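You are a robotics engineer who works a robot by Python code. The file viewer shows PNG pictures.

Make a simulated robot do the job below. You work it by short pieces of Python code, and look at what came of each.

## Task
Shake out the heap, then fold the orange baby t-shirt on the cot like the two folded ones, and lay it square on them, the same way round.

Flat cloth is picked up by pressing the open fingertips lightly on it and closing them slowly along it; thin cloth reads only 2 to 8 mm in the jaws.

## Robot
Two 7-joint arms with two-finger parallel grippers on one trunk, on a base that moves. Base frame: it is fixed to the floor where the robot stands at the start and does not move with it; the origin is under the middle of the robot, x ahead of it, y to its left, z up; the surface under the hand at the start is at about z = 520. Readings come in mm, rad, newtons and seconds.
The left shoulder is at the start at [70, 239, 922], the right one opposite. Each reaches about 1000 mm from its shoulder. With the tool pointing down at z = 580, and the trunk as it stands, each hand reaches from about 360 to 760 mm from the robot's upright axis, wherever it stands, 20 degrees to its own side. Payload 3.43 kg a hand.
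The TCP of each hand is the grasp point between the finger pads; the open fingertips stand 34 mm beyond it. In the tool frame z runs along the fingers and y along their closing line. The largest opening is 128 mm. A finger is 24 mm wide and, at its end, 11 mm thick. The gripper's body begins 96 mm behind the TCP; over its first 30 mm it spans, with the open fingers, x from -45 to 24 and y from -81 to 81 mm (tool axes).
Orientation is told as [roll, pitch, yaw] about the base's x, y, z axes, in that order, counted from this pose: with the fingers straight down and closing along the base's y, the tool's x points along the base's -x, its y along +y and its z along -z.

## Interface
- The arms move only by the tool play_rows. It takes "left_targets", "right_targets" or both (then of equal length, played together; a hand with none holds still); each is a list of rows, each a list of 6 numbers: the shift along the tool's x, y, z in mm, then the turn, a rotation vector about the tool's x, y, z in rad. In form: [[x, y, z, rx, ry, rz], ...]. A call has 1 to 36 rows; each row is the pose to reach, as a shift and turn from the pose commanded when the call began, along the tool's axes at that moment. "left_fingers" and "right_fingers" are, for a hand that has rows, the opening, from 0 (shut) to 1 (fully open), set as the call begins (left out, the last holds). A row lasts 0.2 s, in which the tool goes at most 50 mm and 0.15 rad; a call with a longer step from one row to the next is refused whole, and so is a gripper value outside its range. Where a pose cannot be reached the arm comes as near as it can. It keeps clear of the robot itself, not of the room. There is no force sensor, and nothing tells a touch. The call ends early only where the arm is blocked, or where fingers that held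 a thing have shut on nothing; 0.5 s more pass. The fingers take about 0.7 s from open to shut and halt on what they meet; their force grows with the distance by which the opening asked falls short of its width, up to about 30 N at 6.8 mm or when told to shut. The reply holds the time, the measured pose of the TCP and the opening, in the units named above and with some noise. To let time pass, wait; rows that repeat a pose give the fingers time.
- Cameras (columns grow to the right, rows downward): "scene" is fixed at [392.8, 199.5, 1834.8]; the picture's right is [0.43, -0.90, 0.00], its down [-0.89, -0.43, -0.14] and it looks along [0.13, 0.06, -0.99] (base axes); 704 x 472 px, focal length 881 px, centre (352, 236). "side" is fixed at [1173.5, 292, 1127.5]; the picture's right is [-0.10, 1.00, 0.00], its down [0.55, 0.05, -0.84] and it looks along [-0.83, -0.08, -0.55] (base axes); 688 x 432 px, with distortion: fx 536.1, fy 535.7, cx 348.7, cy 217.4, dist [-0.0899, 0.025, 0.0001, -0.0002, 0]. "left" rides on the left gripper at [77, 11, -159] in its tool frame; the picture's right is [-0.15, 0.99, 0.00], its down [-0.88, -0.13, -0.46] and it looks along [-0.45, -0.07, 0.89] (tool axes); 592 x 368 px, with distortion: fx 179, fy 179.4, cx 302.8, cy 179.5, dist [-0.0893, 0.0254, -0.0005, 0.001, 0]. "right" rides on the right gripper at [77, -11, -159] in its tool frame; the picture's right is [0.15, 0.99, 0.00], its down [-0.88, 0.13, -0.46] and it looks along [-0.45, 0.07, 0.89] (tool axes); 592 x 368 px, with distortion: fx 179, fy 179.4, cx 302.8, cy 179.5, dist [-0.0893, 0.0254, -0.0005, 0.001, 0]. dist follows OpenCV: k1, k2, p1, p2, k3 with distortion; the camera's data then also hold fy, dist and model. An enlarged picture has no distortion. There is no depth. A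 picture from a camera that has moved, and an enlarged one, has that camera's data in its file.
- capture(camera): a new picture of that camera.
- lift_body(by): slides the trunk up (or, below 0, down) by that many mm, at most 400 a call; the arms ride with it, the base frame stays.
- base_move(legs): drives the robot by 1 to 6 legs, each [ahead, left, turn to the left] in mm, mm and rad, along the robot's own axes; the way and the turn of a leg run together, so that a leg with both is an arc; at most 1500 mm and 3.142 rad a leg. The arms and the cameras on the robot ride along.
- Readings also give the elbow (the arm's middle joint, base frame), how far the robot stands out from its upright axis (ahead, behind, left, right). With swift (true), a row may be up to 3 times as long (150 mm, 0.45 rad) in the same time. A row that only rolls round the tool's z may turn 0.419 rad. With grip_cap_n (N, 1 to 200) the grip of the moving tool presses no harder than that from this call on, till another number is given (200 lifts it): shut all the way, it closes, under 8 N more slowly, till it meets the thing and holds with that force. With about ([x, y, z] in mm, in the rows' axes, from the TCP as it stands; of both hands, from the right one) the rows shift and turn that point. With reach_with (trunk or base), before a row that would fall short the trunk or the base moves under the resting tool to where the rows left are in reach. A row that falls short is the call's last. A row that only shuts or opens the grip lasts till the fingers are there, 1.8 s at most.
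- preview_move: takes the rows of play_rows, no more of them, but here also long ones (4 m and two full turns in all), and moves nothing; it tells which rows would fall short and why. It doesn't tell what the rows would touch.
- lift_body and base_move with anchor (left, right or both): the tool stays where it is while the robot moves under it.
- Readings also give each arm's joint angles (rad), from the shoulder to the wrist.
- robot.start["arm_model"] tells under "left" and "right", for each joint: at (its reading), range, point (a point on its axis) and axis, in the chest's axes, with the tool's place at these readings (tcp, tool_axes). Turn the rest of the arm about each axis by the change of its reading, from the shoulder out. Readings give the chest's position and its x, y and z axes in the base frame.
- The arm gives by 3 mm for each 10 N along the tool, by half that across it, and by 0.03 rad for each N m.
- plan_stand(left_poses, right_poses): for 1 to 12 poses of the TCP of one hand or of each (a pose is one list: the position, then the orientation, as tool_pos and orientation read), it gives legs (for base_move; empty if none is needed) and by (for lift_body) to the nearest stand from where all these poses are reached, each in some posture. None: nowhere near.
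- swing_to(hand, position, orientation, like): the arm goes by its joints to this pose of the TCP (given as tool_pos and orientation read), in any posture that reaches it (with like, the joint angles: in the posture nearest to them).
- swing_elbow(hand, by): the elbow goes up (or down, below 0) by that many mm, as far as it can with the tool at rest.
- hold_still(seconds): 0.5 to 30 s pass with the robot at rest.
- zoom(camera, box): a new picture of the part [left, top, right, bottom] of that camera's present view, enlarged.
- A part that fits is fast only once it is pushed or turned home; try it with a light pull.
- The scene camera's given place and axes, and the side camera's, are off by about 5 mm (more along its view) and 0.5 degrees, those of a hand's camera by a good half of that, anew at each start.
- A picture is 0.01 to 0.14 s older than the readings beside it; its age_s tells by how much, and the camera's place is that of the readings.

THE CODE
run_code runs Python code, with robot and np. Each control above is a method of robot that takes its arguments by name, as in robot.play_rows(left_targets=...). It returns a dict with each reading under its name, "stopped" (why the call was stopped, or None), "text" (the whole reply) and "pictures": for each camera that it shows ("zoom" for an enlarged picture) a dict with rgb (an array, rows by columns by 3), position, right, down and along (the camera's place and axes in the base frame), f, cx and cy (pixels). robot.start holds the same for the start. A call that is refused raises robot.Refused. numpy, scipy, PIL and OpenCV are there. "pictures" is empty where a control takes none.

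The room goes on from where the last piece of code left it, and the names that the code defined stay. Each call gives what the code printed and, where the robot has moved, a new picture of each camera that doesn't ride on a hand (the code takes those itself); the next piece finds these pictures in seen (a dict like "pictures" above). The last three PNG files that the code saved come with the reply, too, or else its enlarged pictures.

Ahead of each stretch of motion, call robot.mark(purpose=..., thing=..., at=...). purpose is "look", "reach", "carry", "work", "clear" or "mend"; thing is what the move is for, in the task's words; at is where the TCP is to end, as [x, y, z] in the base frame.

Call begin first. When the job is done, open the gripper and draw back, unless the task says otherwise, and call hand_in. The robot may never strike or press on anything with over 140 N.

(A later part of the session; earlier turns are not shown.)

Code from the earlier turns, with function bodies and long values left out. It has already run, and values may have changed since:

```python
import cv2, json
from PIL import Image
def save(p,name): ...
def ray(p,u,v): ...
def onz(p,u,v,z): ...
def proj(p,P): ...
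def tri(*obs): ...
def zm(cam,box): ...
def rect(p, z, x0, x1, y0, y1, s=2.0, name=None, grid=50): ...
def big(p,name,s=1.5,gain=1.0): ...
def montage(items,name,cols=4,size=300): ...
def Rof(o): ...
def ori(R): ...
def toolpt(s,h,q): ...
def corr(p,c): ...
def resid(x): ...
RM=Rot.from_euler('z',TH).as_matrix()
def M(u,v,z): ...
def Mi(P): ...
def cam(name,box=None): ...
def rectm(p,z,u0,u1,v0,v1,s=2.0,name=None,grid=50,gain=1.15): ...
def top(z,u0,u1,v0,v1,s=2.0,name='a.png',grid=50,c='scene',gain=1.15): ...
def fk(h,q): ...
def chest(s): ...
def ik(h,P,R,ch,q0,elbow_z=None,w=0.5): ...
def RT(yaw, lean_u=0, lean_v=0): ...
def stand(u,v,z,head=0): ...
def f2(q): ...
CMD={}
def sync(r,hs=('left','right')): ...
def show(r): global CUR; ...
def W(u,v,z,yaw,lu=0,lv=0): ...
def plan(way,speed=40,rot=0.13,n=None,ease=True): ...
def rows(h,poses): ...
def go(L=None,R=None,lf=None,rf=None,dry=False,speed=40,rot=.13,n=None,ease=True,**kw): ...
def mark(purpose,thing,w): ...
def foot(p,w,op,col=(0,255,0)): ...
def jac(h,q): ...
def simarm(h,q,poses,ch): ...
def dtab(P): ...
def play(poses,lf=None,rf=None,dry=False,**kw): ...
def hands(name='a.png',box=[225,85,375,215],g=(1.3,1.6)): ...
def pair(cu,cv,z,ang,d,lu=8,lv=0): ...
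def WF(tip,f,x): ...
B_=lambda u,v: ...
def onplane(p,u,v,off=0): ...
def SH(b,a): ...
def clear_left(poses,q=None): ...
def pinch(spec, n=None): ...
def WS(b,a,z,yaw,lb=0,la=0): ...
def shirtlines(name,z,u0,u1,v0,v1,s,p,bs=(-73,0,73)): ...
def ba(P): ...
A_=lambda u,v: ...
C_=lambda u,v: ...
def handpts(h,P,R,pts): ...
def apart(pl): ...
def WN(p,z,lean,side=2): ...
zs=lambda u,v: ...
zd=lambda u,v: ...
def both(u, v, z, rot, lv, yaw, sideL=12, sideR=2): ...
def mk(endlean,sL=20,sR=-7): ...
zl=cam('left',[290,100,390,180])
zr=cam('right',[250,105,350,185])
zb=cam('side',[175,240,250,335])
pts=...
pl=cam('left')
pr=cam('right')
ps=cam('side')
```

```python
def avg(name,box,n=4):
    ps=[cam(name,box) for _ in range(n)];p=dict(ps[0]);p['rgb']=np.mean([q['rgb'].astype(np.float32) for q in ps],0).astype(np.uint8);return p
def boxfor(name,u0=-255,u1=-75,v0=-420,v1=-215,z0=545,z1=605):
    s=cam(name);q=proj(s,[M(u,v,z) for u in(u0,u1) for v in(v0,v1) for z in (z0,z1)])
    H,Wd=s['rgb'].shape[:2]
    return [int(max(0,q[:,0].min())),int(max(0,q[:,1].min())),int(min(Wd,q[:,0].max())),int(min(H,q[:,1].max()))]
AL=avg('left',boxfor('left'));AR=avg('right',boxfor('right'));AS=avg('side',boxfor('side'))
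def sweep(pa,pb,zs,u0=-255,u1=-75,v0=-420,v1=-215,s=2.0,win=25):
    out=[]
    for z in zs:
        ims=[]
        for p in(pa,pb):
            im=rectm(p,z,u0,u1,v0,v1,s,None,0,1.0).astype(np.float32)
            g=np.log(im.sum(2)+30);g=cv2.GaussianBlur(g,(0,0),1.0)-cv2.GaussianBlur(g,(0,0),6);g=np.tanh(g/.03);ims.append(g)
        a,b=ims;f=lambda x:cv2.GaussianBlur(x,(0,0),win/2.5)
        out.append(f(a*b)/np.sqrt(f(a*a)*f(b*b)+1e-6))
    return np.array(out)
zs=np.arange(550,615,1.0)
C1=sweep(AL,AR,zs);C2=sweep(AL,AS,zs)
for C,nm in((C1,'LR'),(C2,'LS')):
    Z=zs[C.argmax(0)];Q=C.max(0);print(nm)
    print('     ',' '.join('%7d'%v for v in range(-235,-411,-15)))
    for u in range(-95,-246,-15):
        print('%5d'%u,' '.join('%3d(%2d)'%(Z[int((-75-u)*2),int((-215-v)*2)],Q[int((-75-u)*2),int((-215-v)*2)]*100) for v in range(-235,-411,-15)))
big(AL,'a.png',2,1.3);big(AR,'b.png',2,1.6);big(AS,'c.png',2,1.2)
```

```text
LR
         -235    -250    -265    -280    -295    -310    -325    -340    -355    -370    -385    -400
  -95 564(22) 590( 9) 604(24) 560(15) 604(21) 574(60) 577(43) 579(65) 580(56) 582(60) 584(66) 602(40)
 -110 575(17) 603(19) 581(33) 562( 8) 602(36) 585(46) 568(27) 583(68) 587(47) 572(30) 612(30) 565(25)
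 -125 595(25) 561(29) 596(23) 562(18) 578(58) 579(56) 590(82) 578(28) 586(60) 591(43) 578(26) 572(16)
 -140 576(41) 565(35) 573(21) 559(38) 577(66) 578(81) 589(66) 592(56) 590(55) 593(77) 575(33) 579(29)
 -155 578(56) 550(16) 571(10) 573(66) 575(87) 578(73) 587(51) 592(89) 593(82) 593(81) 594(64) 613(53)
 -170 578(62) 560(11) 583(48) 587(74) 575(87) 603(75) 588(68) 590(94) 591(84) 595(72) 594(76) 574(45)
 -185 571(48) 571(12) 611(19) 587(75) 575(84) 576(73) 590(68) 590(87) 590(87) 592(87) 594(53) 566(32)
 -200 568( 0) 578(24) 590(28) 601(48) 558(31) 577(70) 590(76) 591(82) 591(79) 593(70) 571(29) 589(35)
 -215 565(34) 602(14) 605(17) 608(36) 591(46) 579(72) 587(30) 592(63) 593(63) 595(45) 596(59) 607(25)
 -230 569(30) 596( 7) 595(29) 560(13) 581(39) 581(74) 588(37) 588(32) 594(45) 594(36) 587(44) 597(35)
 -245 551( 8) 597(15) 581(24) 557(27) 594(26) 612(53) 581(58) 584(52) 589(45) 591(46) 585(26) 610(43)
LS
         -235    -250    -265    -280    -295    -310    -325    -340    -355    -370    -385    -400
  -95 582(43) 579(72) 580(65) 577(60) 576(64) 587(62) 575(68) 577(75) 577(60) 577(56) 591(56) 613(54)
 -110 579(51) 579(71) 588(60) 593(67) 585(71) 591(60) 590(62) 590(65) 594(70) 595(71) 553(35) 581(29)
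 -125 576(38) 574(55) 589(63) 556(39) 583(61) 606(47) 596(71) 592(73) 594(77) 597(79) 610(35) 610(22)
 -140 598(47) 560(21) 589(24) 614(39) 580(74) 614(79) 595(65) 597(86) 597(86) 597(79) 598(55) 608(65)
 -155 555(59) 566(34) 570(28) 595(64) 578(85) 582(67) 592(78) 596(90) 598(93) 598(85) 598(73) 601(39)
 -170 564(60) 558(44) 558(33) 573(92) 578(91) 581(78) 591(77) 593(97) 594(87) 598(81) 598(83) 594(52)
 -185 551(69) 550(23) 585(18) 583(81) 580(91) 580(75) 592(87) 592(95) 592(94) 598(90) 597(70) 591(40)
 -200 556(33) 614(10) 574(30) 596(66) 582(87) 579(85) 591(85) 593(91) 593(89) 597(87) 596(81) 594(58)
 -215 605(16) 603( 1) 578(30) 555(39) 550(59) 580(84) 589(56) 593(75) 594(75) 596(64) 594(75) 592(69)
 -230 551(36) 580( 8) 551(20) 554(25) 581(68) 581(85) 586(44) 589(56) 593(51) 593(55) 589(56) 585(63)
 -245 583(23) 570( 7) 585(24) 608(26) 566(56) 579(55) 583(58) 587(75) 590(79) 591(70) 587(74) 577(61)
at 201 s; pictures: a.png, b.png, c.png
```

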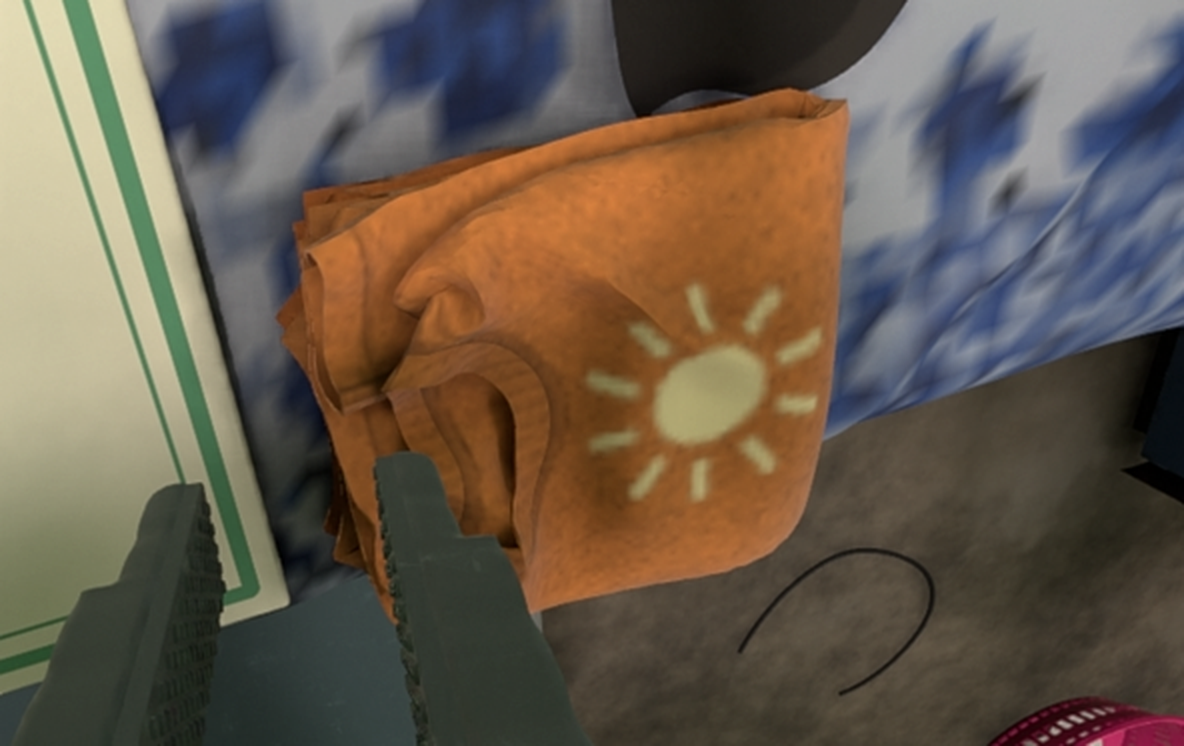

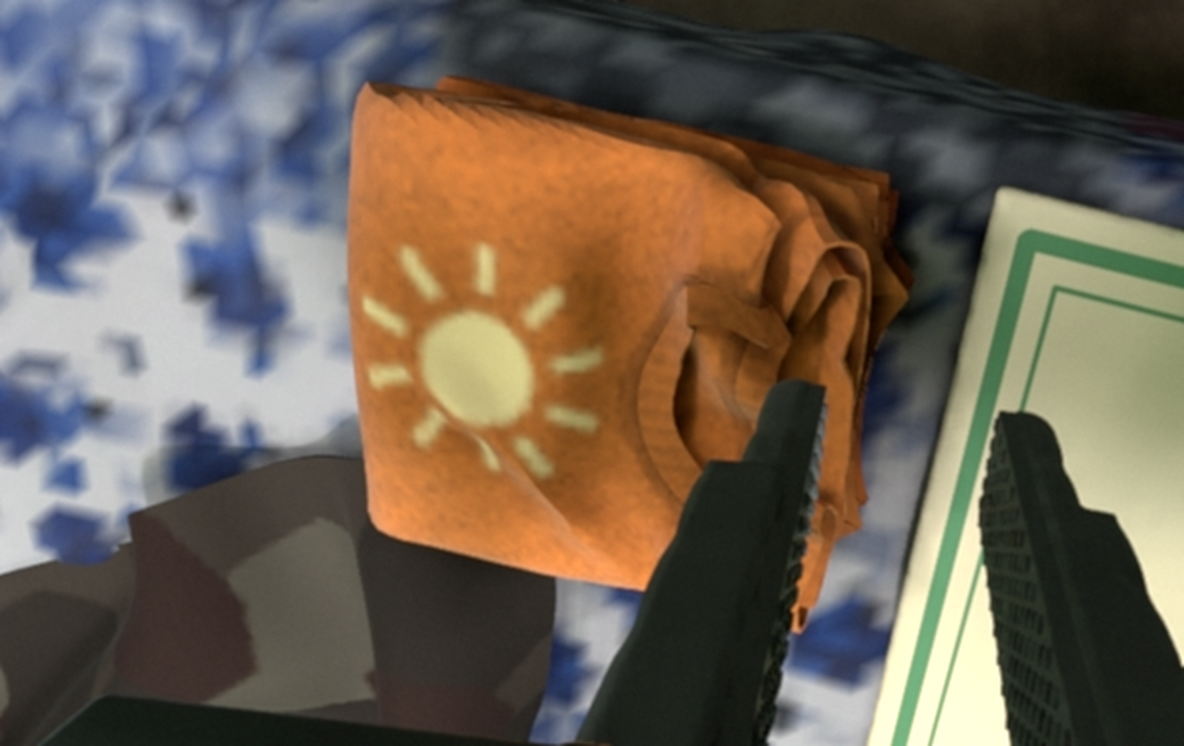

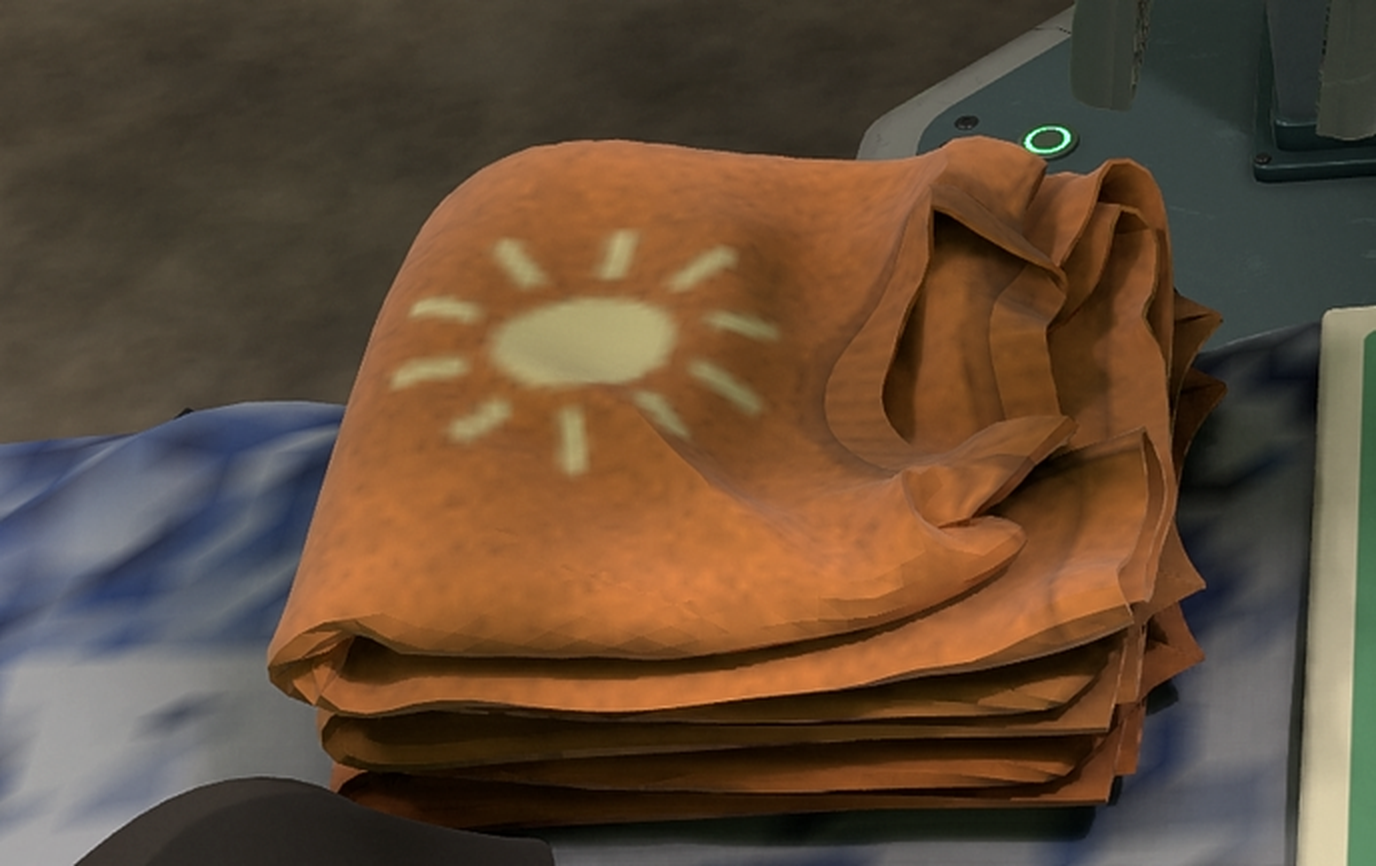

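```python
bl=boxfor('left',-245,-85,-305,-230,565,595);br=boxfor('right',-245,-130,-305,-230,565,595);bs=boxfor('side',-245,-85,-315,-225,560,600)
print(bl,br,bs)
BL=avg('left',bl,6);BR=avg('right',br,6);BS=avg('side',bs,6)
def enh(p,name,s=2):
    im=p['rgb'].astype(np.float32)/255;im=np.clip(im/np.percentile(im[...,0],99.5),0,1)**.8
    im=cv2.resize(im,None,fx=s,fy=s,interpolation=cv2.INTER_CUBIC);im=im+.9*(im-cv2.GaussianBlur(im,(0,0),6))
    Image.fromarray((np.clip(im,0,1)*255).astype(np.uint8)).save(name);print(im.shape)
enh(BL,'a.png');enh(BR,'b.png');enh(BS,'c.png')
```

```text
[298, 100, 352, 193] [251, 106, 304, 181] [172, 235, 242, 323]
(746, 1184, 3)
(746, 1184, 3)
(866, 1376, 3)
at 201 s; pictures: a.png, b.png, c.png
```

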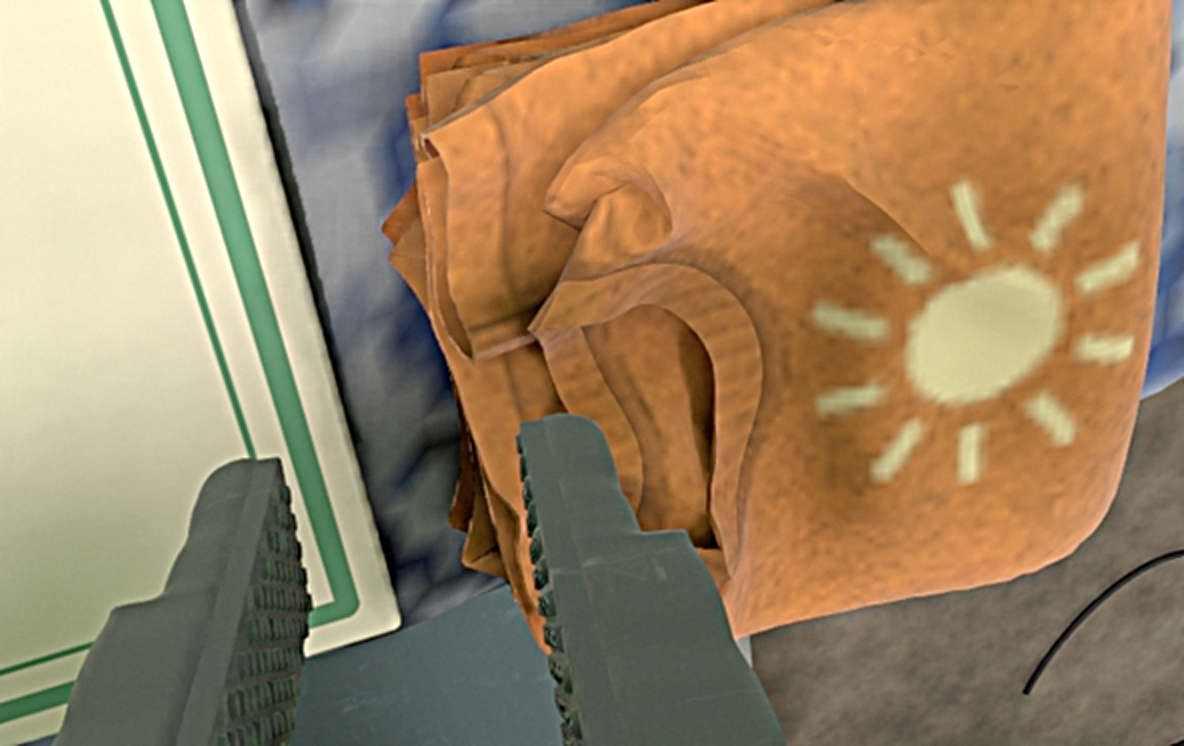

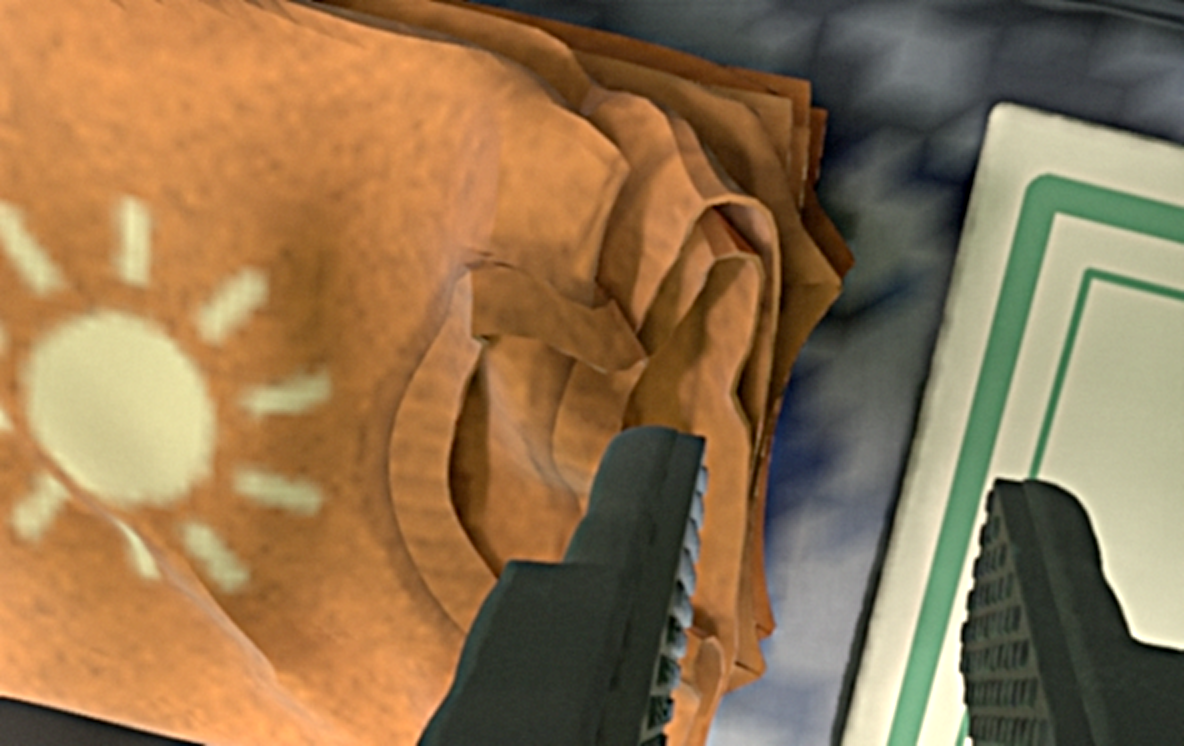

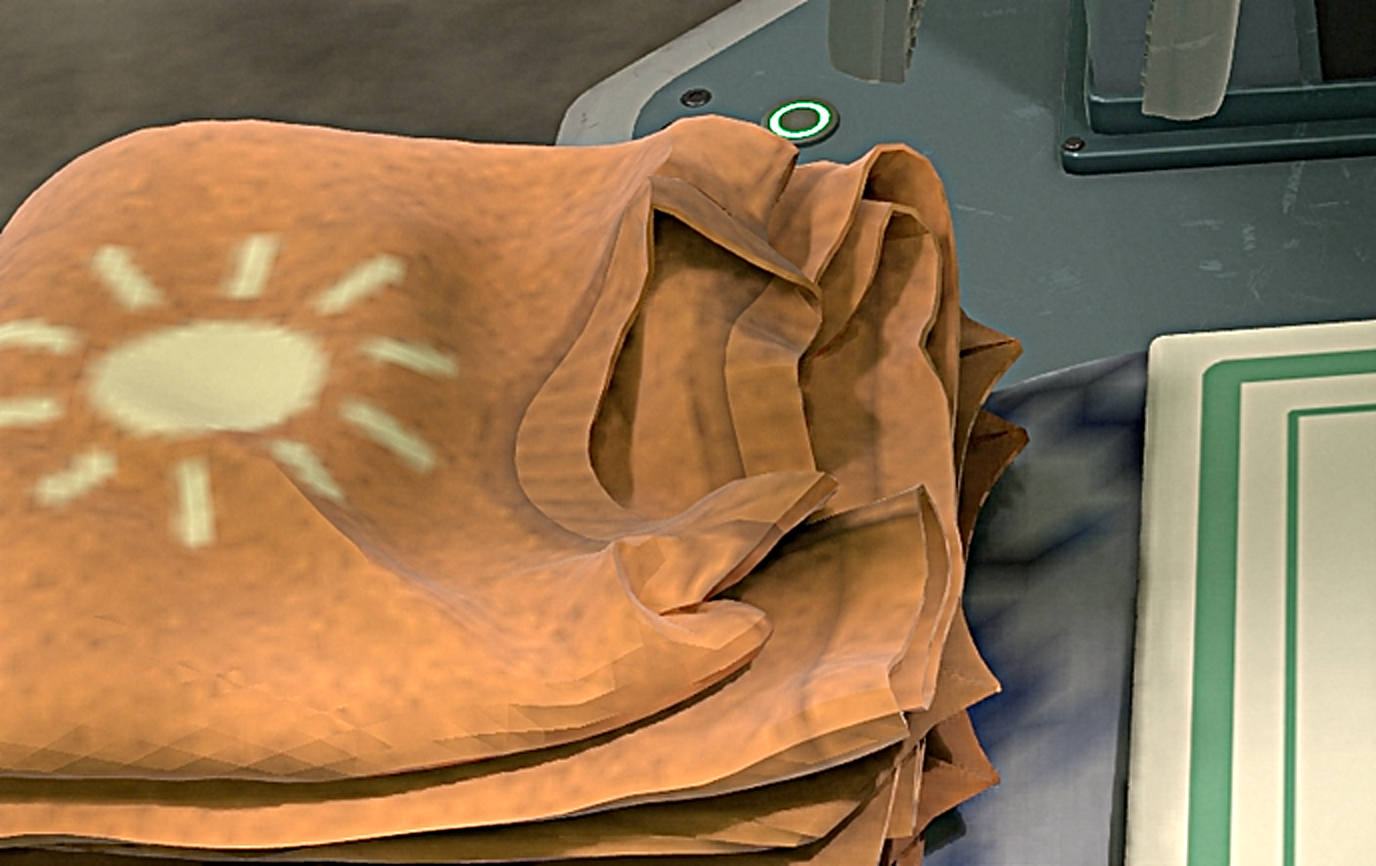

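```python
pts={'kink in':[(BS,652,207),(BR,475,340)],'kink out':[(BS,650,178),(BR,470,268)],'near neck':[(BS,818,290),(BR,645,360)],'near sh':[(BS,797,150),(BR,627,165)],'near notch':[(BS,765,225),(BR,597,280)],
'far ridge':[(BS,615,545),(BL,668,232)],'far crease':[(BS,662,613),(BL,625,182)],'far neck':[(BS,836,483),(BL,530,330)],'far sh':[(BS,770,628),(BL,547,205)],'flap corner':[(BS,922,487),(BL,475,358)],'hem far':[(BS,905,712),(BL,425,137)],
'near hem loop':[(BS,868,160),(BR,705,200)],'near hem loop2':[(BS,888,205),(BR,715,258)],'near hem 3':[(BS,925,345),(BR,738,395)]}
for k,o in pts.items():
    P,e=tri(*[(p,u/2,v/2) for p,u,v in o]);print(k,np.round(Mi(P),1),e)
```

```text
kink in [-198.5 -283.6  597.2] [0.0, 0.0]
kink out [-209.9 -286.   595. ] [0.5, 0.5]
near neck [-196.5 -258.3  578.8] [0.3, 0.3]
near sh [-230.5 -264.7  583.7] [0.3, 0.3]
near notch [-209.9 -267.8  583.3] [0.2, 0.2]
far ridge [-119.9 -281.4  591. ] [0.3, 0.3]
far crease [-108.3 -274.2  586.7] [0.3, 0.3]
far neck [-133.5 -249.1  588.8] [0.3, 0.3]
far sh [-111.2 -259.   579.4] [0.1, 0.1]
flap corner [-139.8 -237.1  581.5] [0.2, 0.2]
hem far [ -90.4 -236.7  578.6] [0.2, 0.2]
near hem loop [-227.7 -251.7  582.3] [0.5, 0.5]
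near hem loop2 [-217.8 -248.3  579.8] [0.0, 0.0]
near hem 3 [-191.4 -241.7  569.5] [0.1, 0.1]
at 201 s; pictures: none, as the robot has not moved
```

```python
gL=W(-114,-277,602,-180,-10,0);gR=W(-224,-281,602,0,2,0)
mL=W(-111,-258,640,-182,-11,0);mR=W(-220,-260,640,1,2,0)
pl=plan({'left':[mL,gL],'right':[mR,gR]},speed=28);print(apart(pl))
play(pl,dry=True)
if min(apart(pl))>=8:
    mark('reach','orange baby t-shirt (shoulders of the top half)',W(-114,-277,580,-180,-10,0))
    play(pl,lf=35,rf=35)
    a,b=hands('a.png',box=[235,105,365,195])
    s=cam('side',[160,225,260,325]);big(s,'b.png',2,1.2)
```

```text
[44, 46, 48, 49, 49, 49]
table clearance {'elbow': 136, 'fore': 179, 'hand': 323} [1.54, -0.05, -1.9, 1.5, 1.74, -1.25, -1.64]
preview 6 rows: every row is in reach
t 202.7 stopped None chest [-596.2 -144.5  997. ]
  left [-108.2 -277.5  635.3] tip [-114.2 -277.6  601.8] off [-0.1 -0.5 -0.2] rpy [   0.1  -10.1 -179.9] w 35.0 elbow [-103.4   43.1  977. ] [1.55, -0.05, -1.89, 1.51, 1.75, -1.25, -1.63]
  right [-225.8 -281.6  636. ] tip [-224.6 -281.5  602. ] off [-0.6 -0.6  0. ] rpy [ 0.3 -2.   0. ] w 35.3 elbow [-172.5 -609.8  926. ] [1.4, 0.62, -1.84, 2.44, 1.16, -1.46, 1.86]
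at 203 s; pictures: scene, side, a.png, b.png
```

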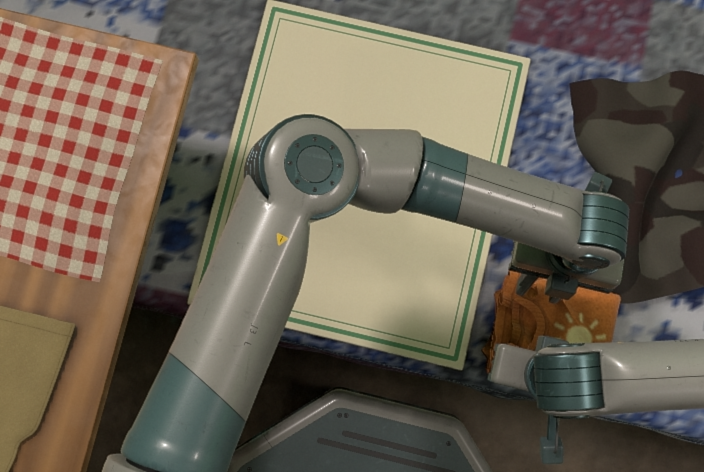

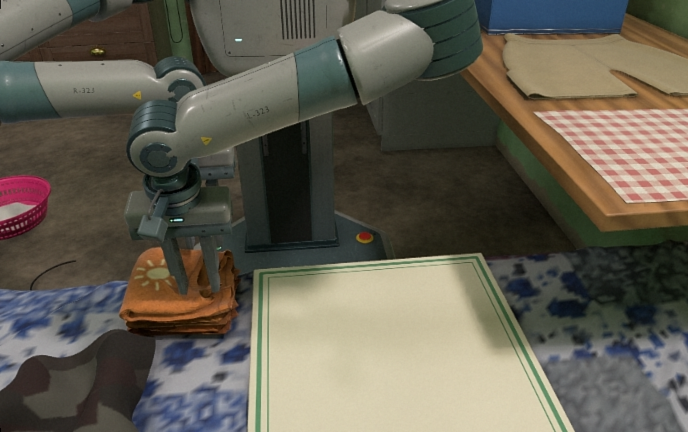

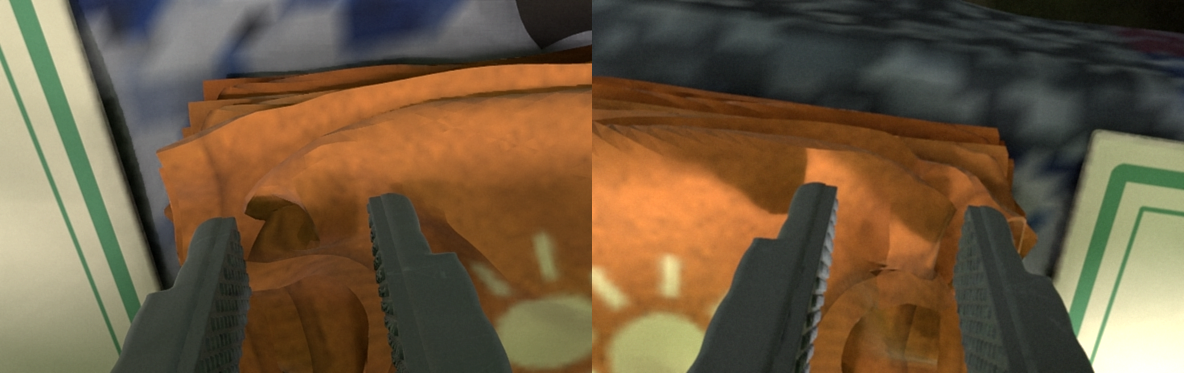

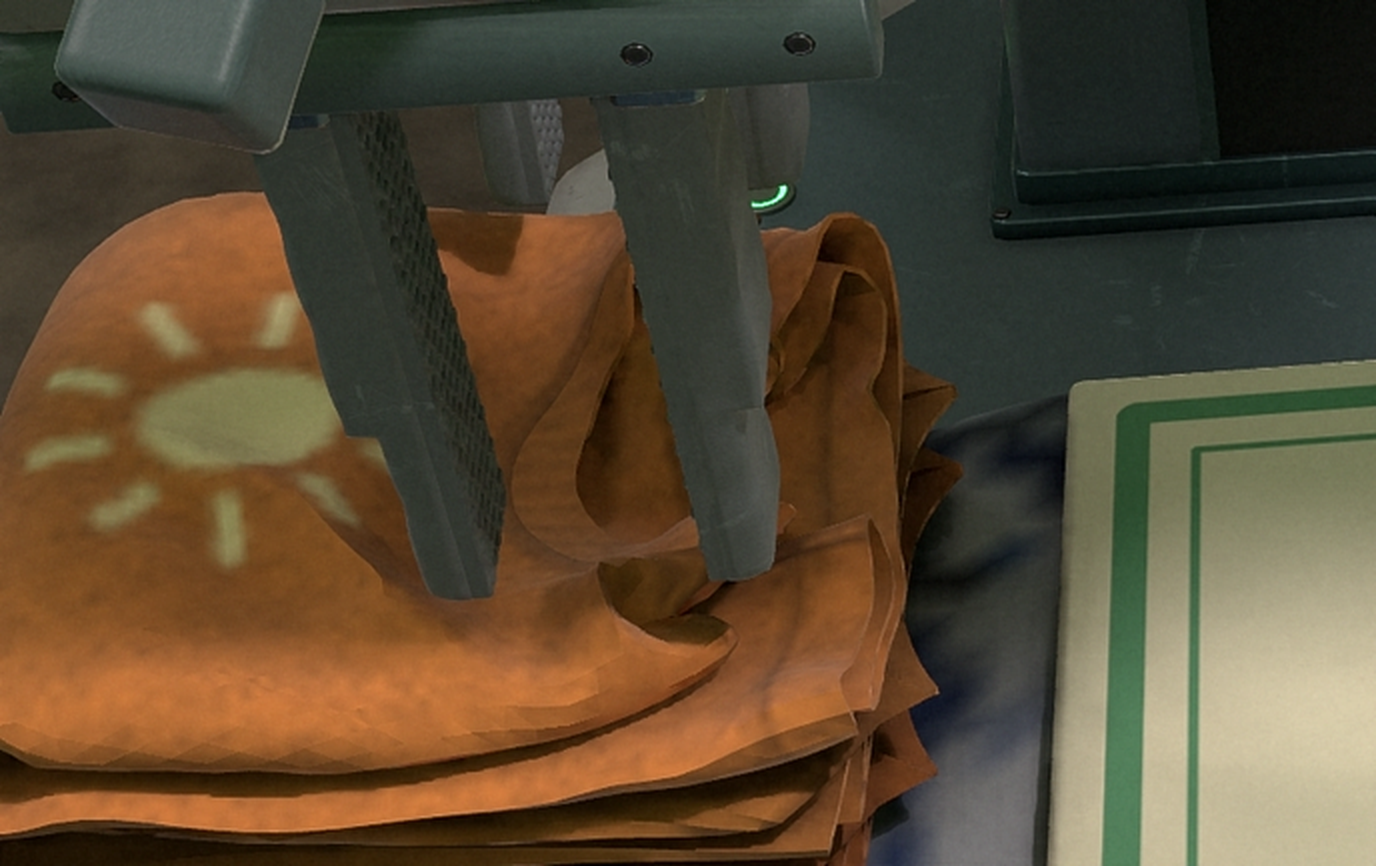

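```python
CL=avg('left',[250,110,350,175],5);CR=avg('right',[250,110,350,175],5)
def tips(pose,w):
    p,R=pose;t=p+34*R[:,2];o=[]
    for sg in(-1,1):
        o.append([t+R[:,0]*x+R[:,1]*sg*(w/2+y) for x,y in((-12,0),(12,0),(12,11),(-12,11))])
    return o
def over(p,pose,w,name,g=1.0):
    enh(p,name);im=np.array(Image.open(name))
    for po,c in((pose,(0,255,255)),):
        for q in tips(po,w): cv2.polylines(im,[np.round(proj(p,q)*2+.5).astype(np.int32)],True,c,1,cv2.LINE_AA)
    Image.fromarray(im).save(name)
pL=W(-114,-275,579,-180,-10,0);pR=W(-226,-280,580,0,2,0)
over(CL,pL,37,'a.png');over(CR,pR,37,'b.png')
over(BS,pL,37,'c.png');im=np.array(Image.open('c.png'))
for q in tips(pR,37): cv2.polylines(im,[np.round(proj(BS,q)*2+.5).astype(np.int32)],True,(0,255,0),1,cv2.LINE_AA)
Image.fromarray(im).save('c.png')
```

```text
(746, 1184, 3)
(746, 1184, 3)
(866, 1376, 3)
at 203 s; pictures: a.png, b.png, c.png
```

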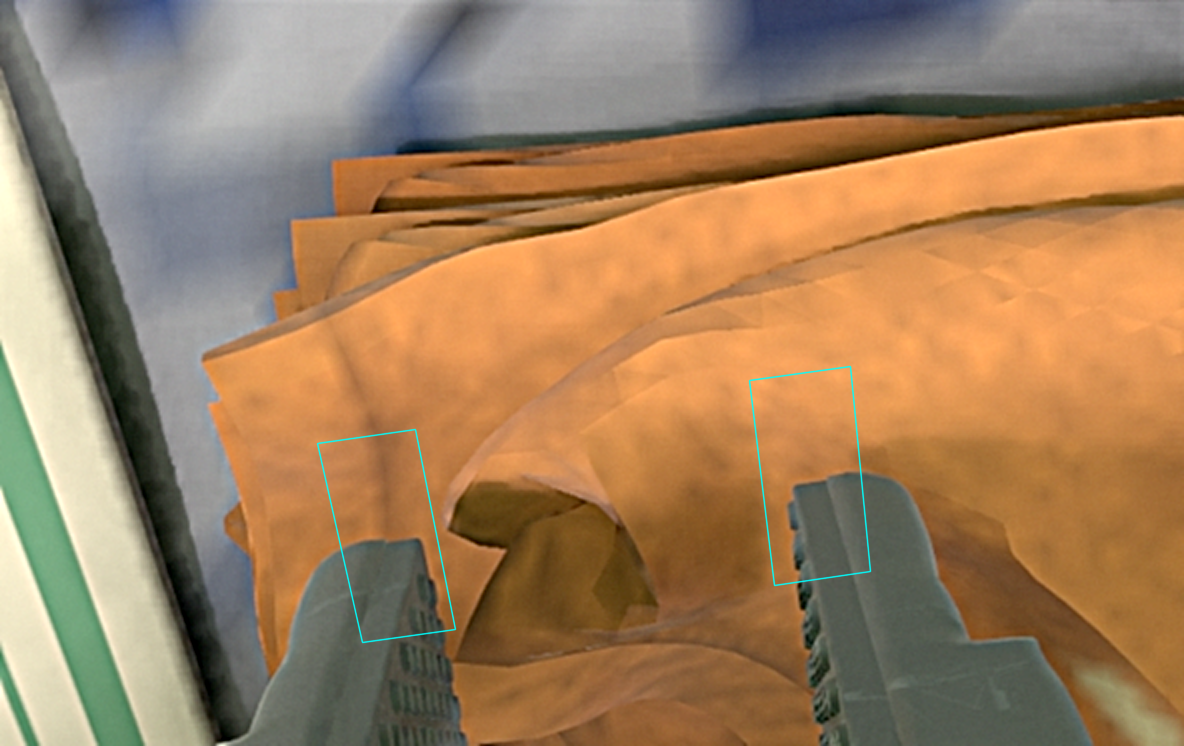

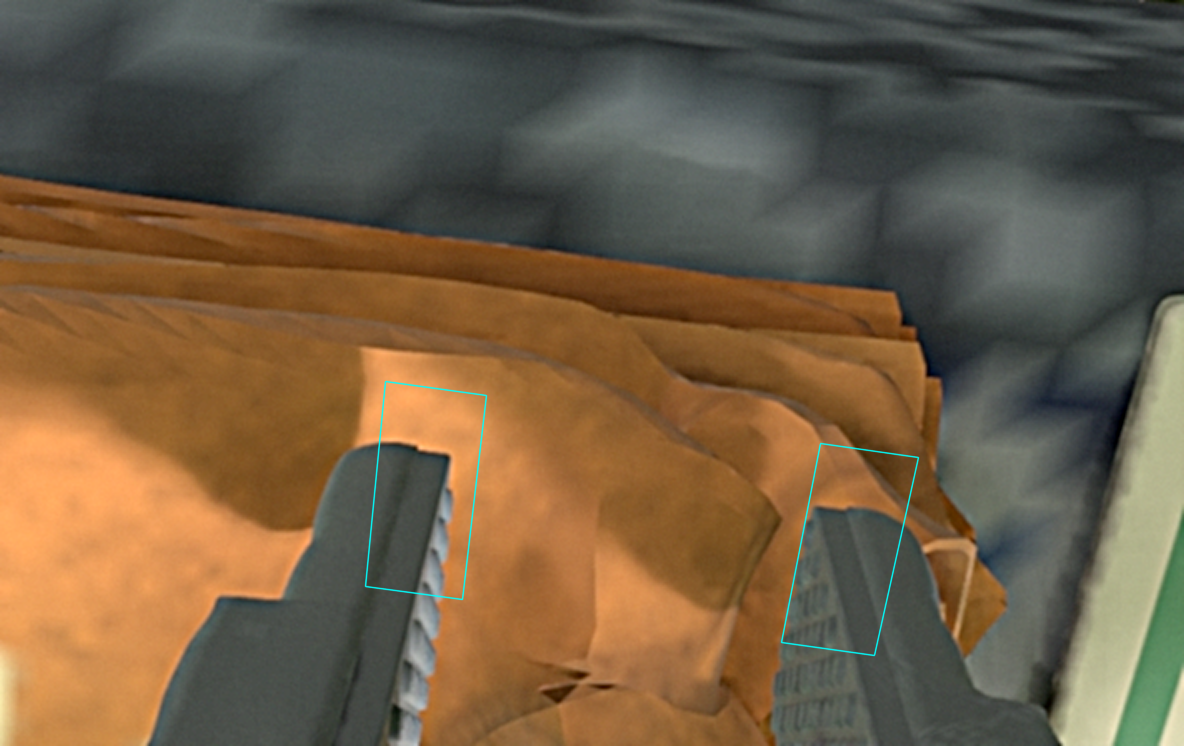

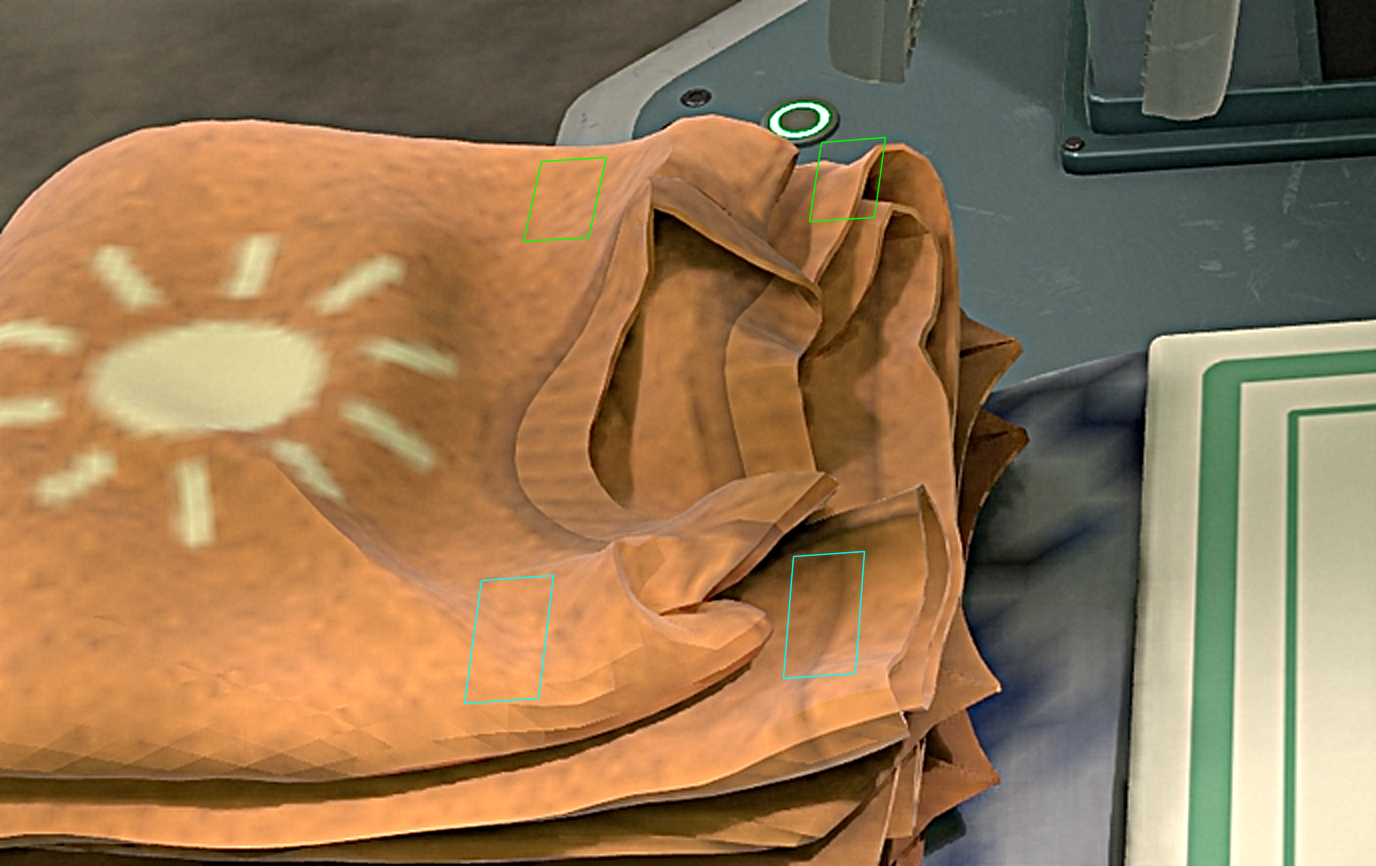

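```python
pL=W(-113,-273.5,578.5,-180,-10,0);pR=W(-225,-278.5,579,0,2,0)
go(L=[pL],R=[pR],lf=32,rf=32,speed=10)
CL=avg('left',[250,110,350,175],3);CR=avg('right',[250,110,350,175],3);enh(CL,'a.png');enh(CR,'b.png')
s=avg('side',[160,235,260,315],3);enh(s,'c.png')
```

```text
t 203.7 stopped None chest [-596.1 -144.5  998. ]
  left [-106.9 -274.   611.7] tip [-112.9 -274.   578.2] off [ 0.2 -0.5 -0.3] rpy [   0.   -10.2 -179.9] w 31.9 elbow [-105.3   43.6  961. ] [1.51, -0.05, -1.91, 1.49, 1.72, -1.23, -1.64]
  right [-226.5 -278.7  612.7] tip [-225.3 -278.7  578.7] off [-0.3 -0.2 -0.3] rpy [-0.  -2.   0.1] w 32.3 elbow [-172.2 -603.8  912. ] [1.36, 0.61, -1.87, 2.41, 1.1, -1.44, 1.86]
(746, 1184, 3)
(746, 1184, 3)
(866, 1376, 3)
at 204 s; pictures: scene, side, a.png, b.png, c.png
```

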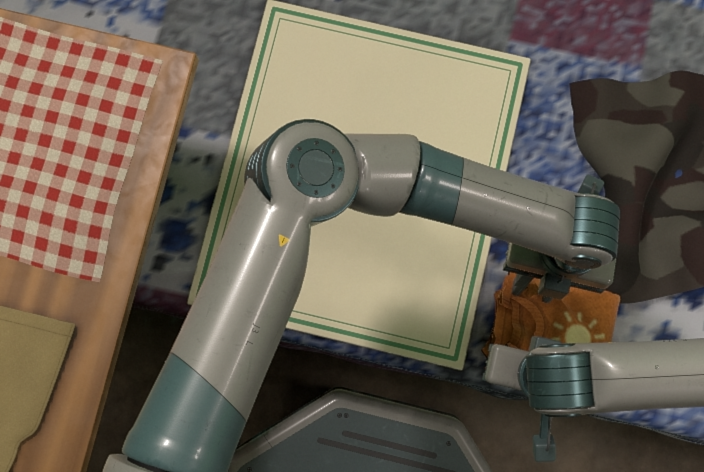

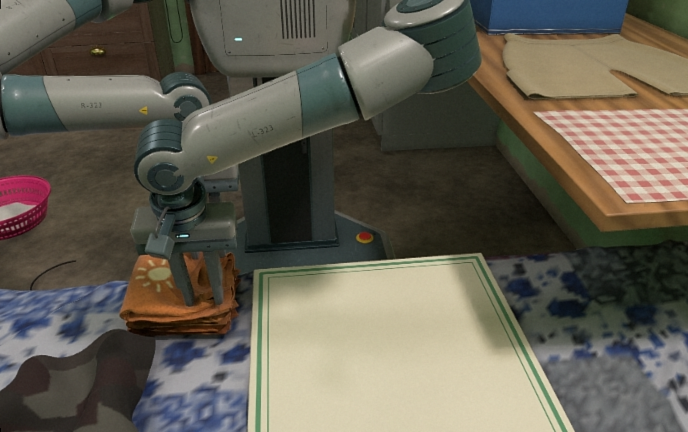

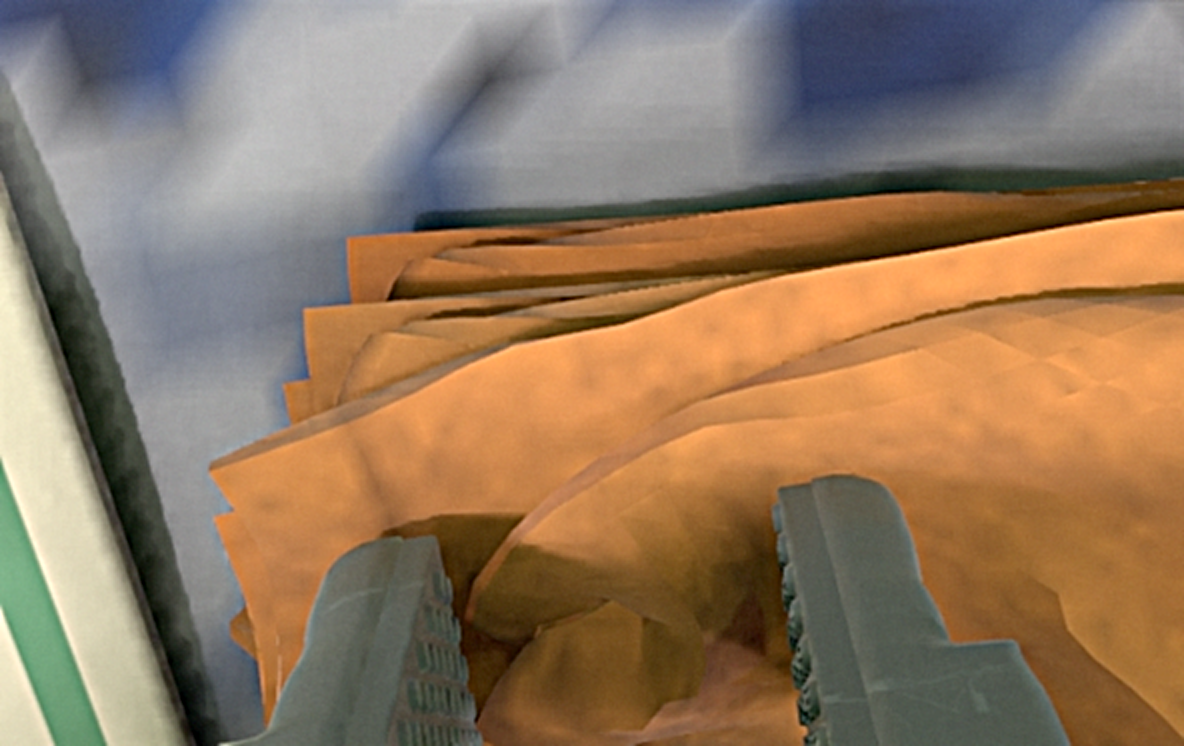

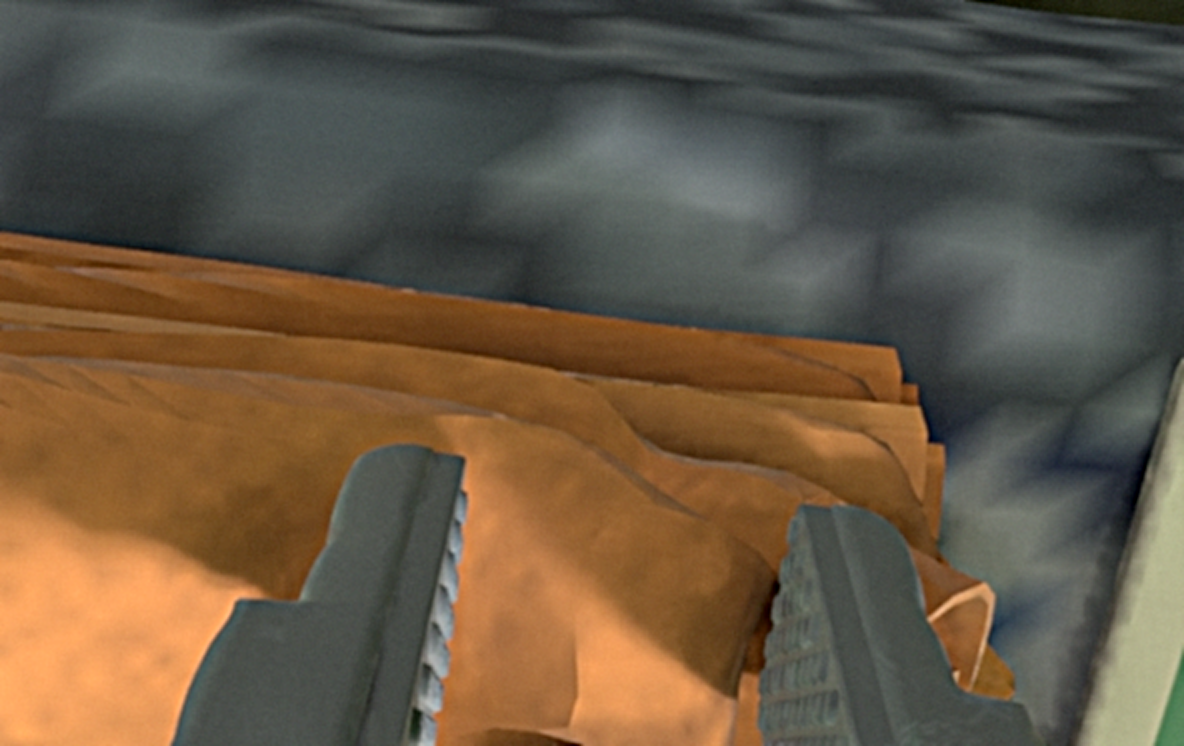

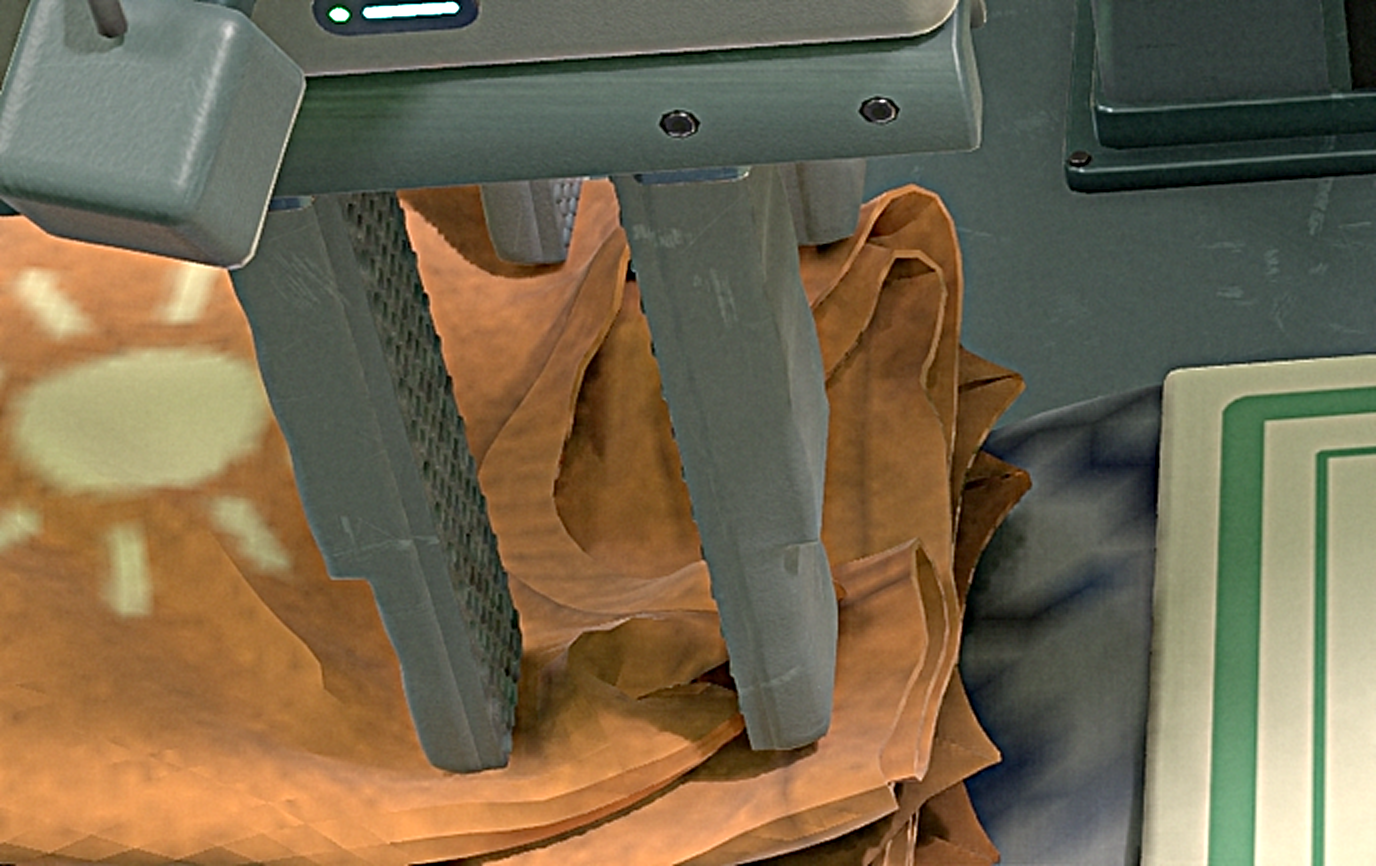

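```python
ps={}
for h,dz,dv in(('left',-2.5,8),('right',-2.0,9)):
    p,R=CMD[h];tr=26
    ps[h]=[(p+RM@np.array([0,dv*min(1,(.2*(i+1))*14.5/tr),dz*min(1,(i+1)/1.5)]),R) for i in range(11)]
play(ps,lf=0,rf=0,grip_cap_n=7)
CL=avg('left',[240,105,360,185],3);CR=avg('right',[240,105,360,185],3);enh(CL,'a.png');enh(CR,'b.png')
s=avg('side',[150,235,260,325],3);enh(s,'c.png')
```

```text
t 206.7 stopped None chest [-596.2 -144.5  998. ]
  left [-107.2 -265.5  609.7] tip [-113.1 -265.4  576.2] off [-0.1  0.   0.2] rpy [  -0.2  -10.1 -179.9] w 3.4 elbow [-103.8   50.4  960. ] [1.51, -0.03, -1.92, 1.51, 1.71, -1.23, -1.64]
  right [-226.  -269.7  611. ] tip [-225.  -269.6  577. ] off [ 0.2 -0.2  0. ] rpy [ 0.3 -1.8  0.1] w 2.7 elbow [-168.3 -595.4  909. ] [1.35, 0.59, -1.87, 2.4, 1.1, -1.44, 1.87]
(746, 1184, 3)
(746, 1184, 3)
(866, 1376, 3)
at 207 s; pictures: scene, side, a.png, b.png, c.png
```

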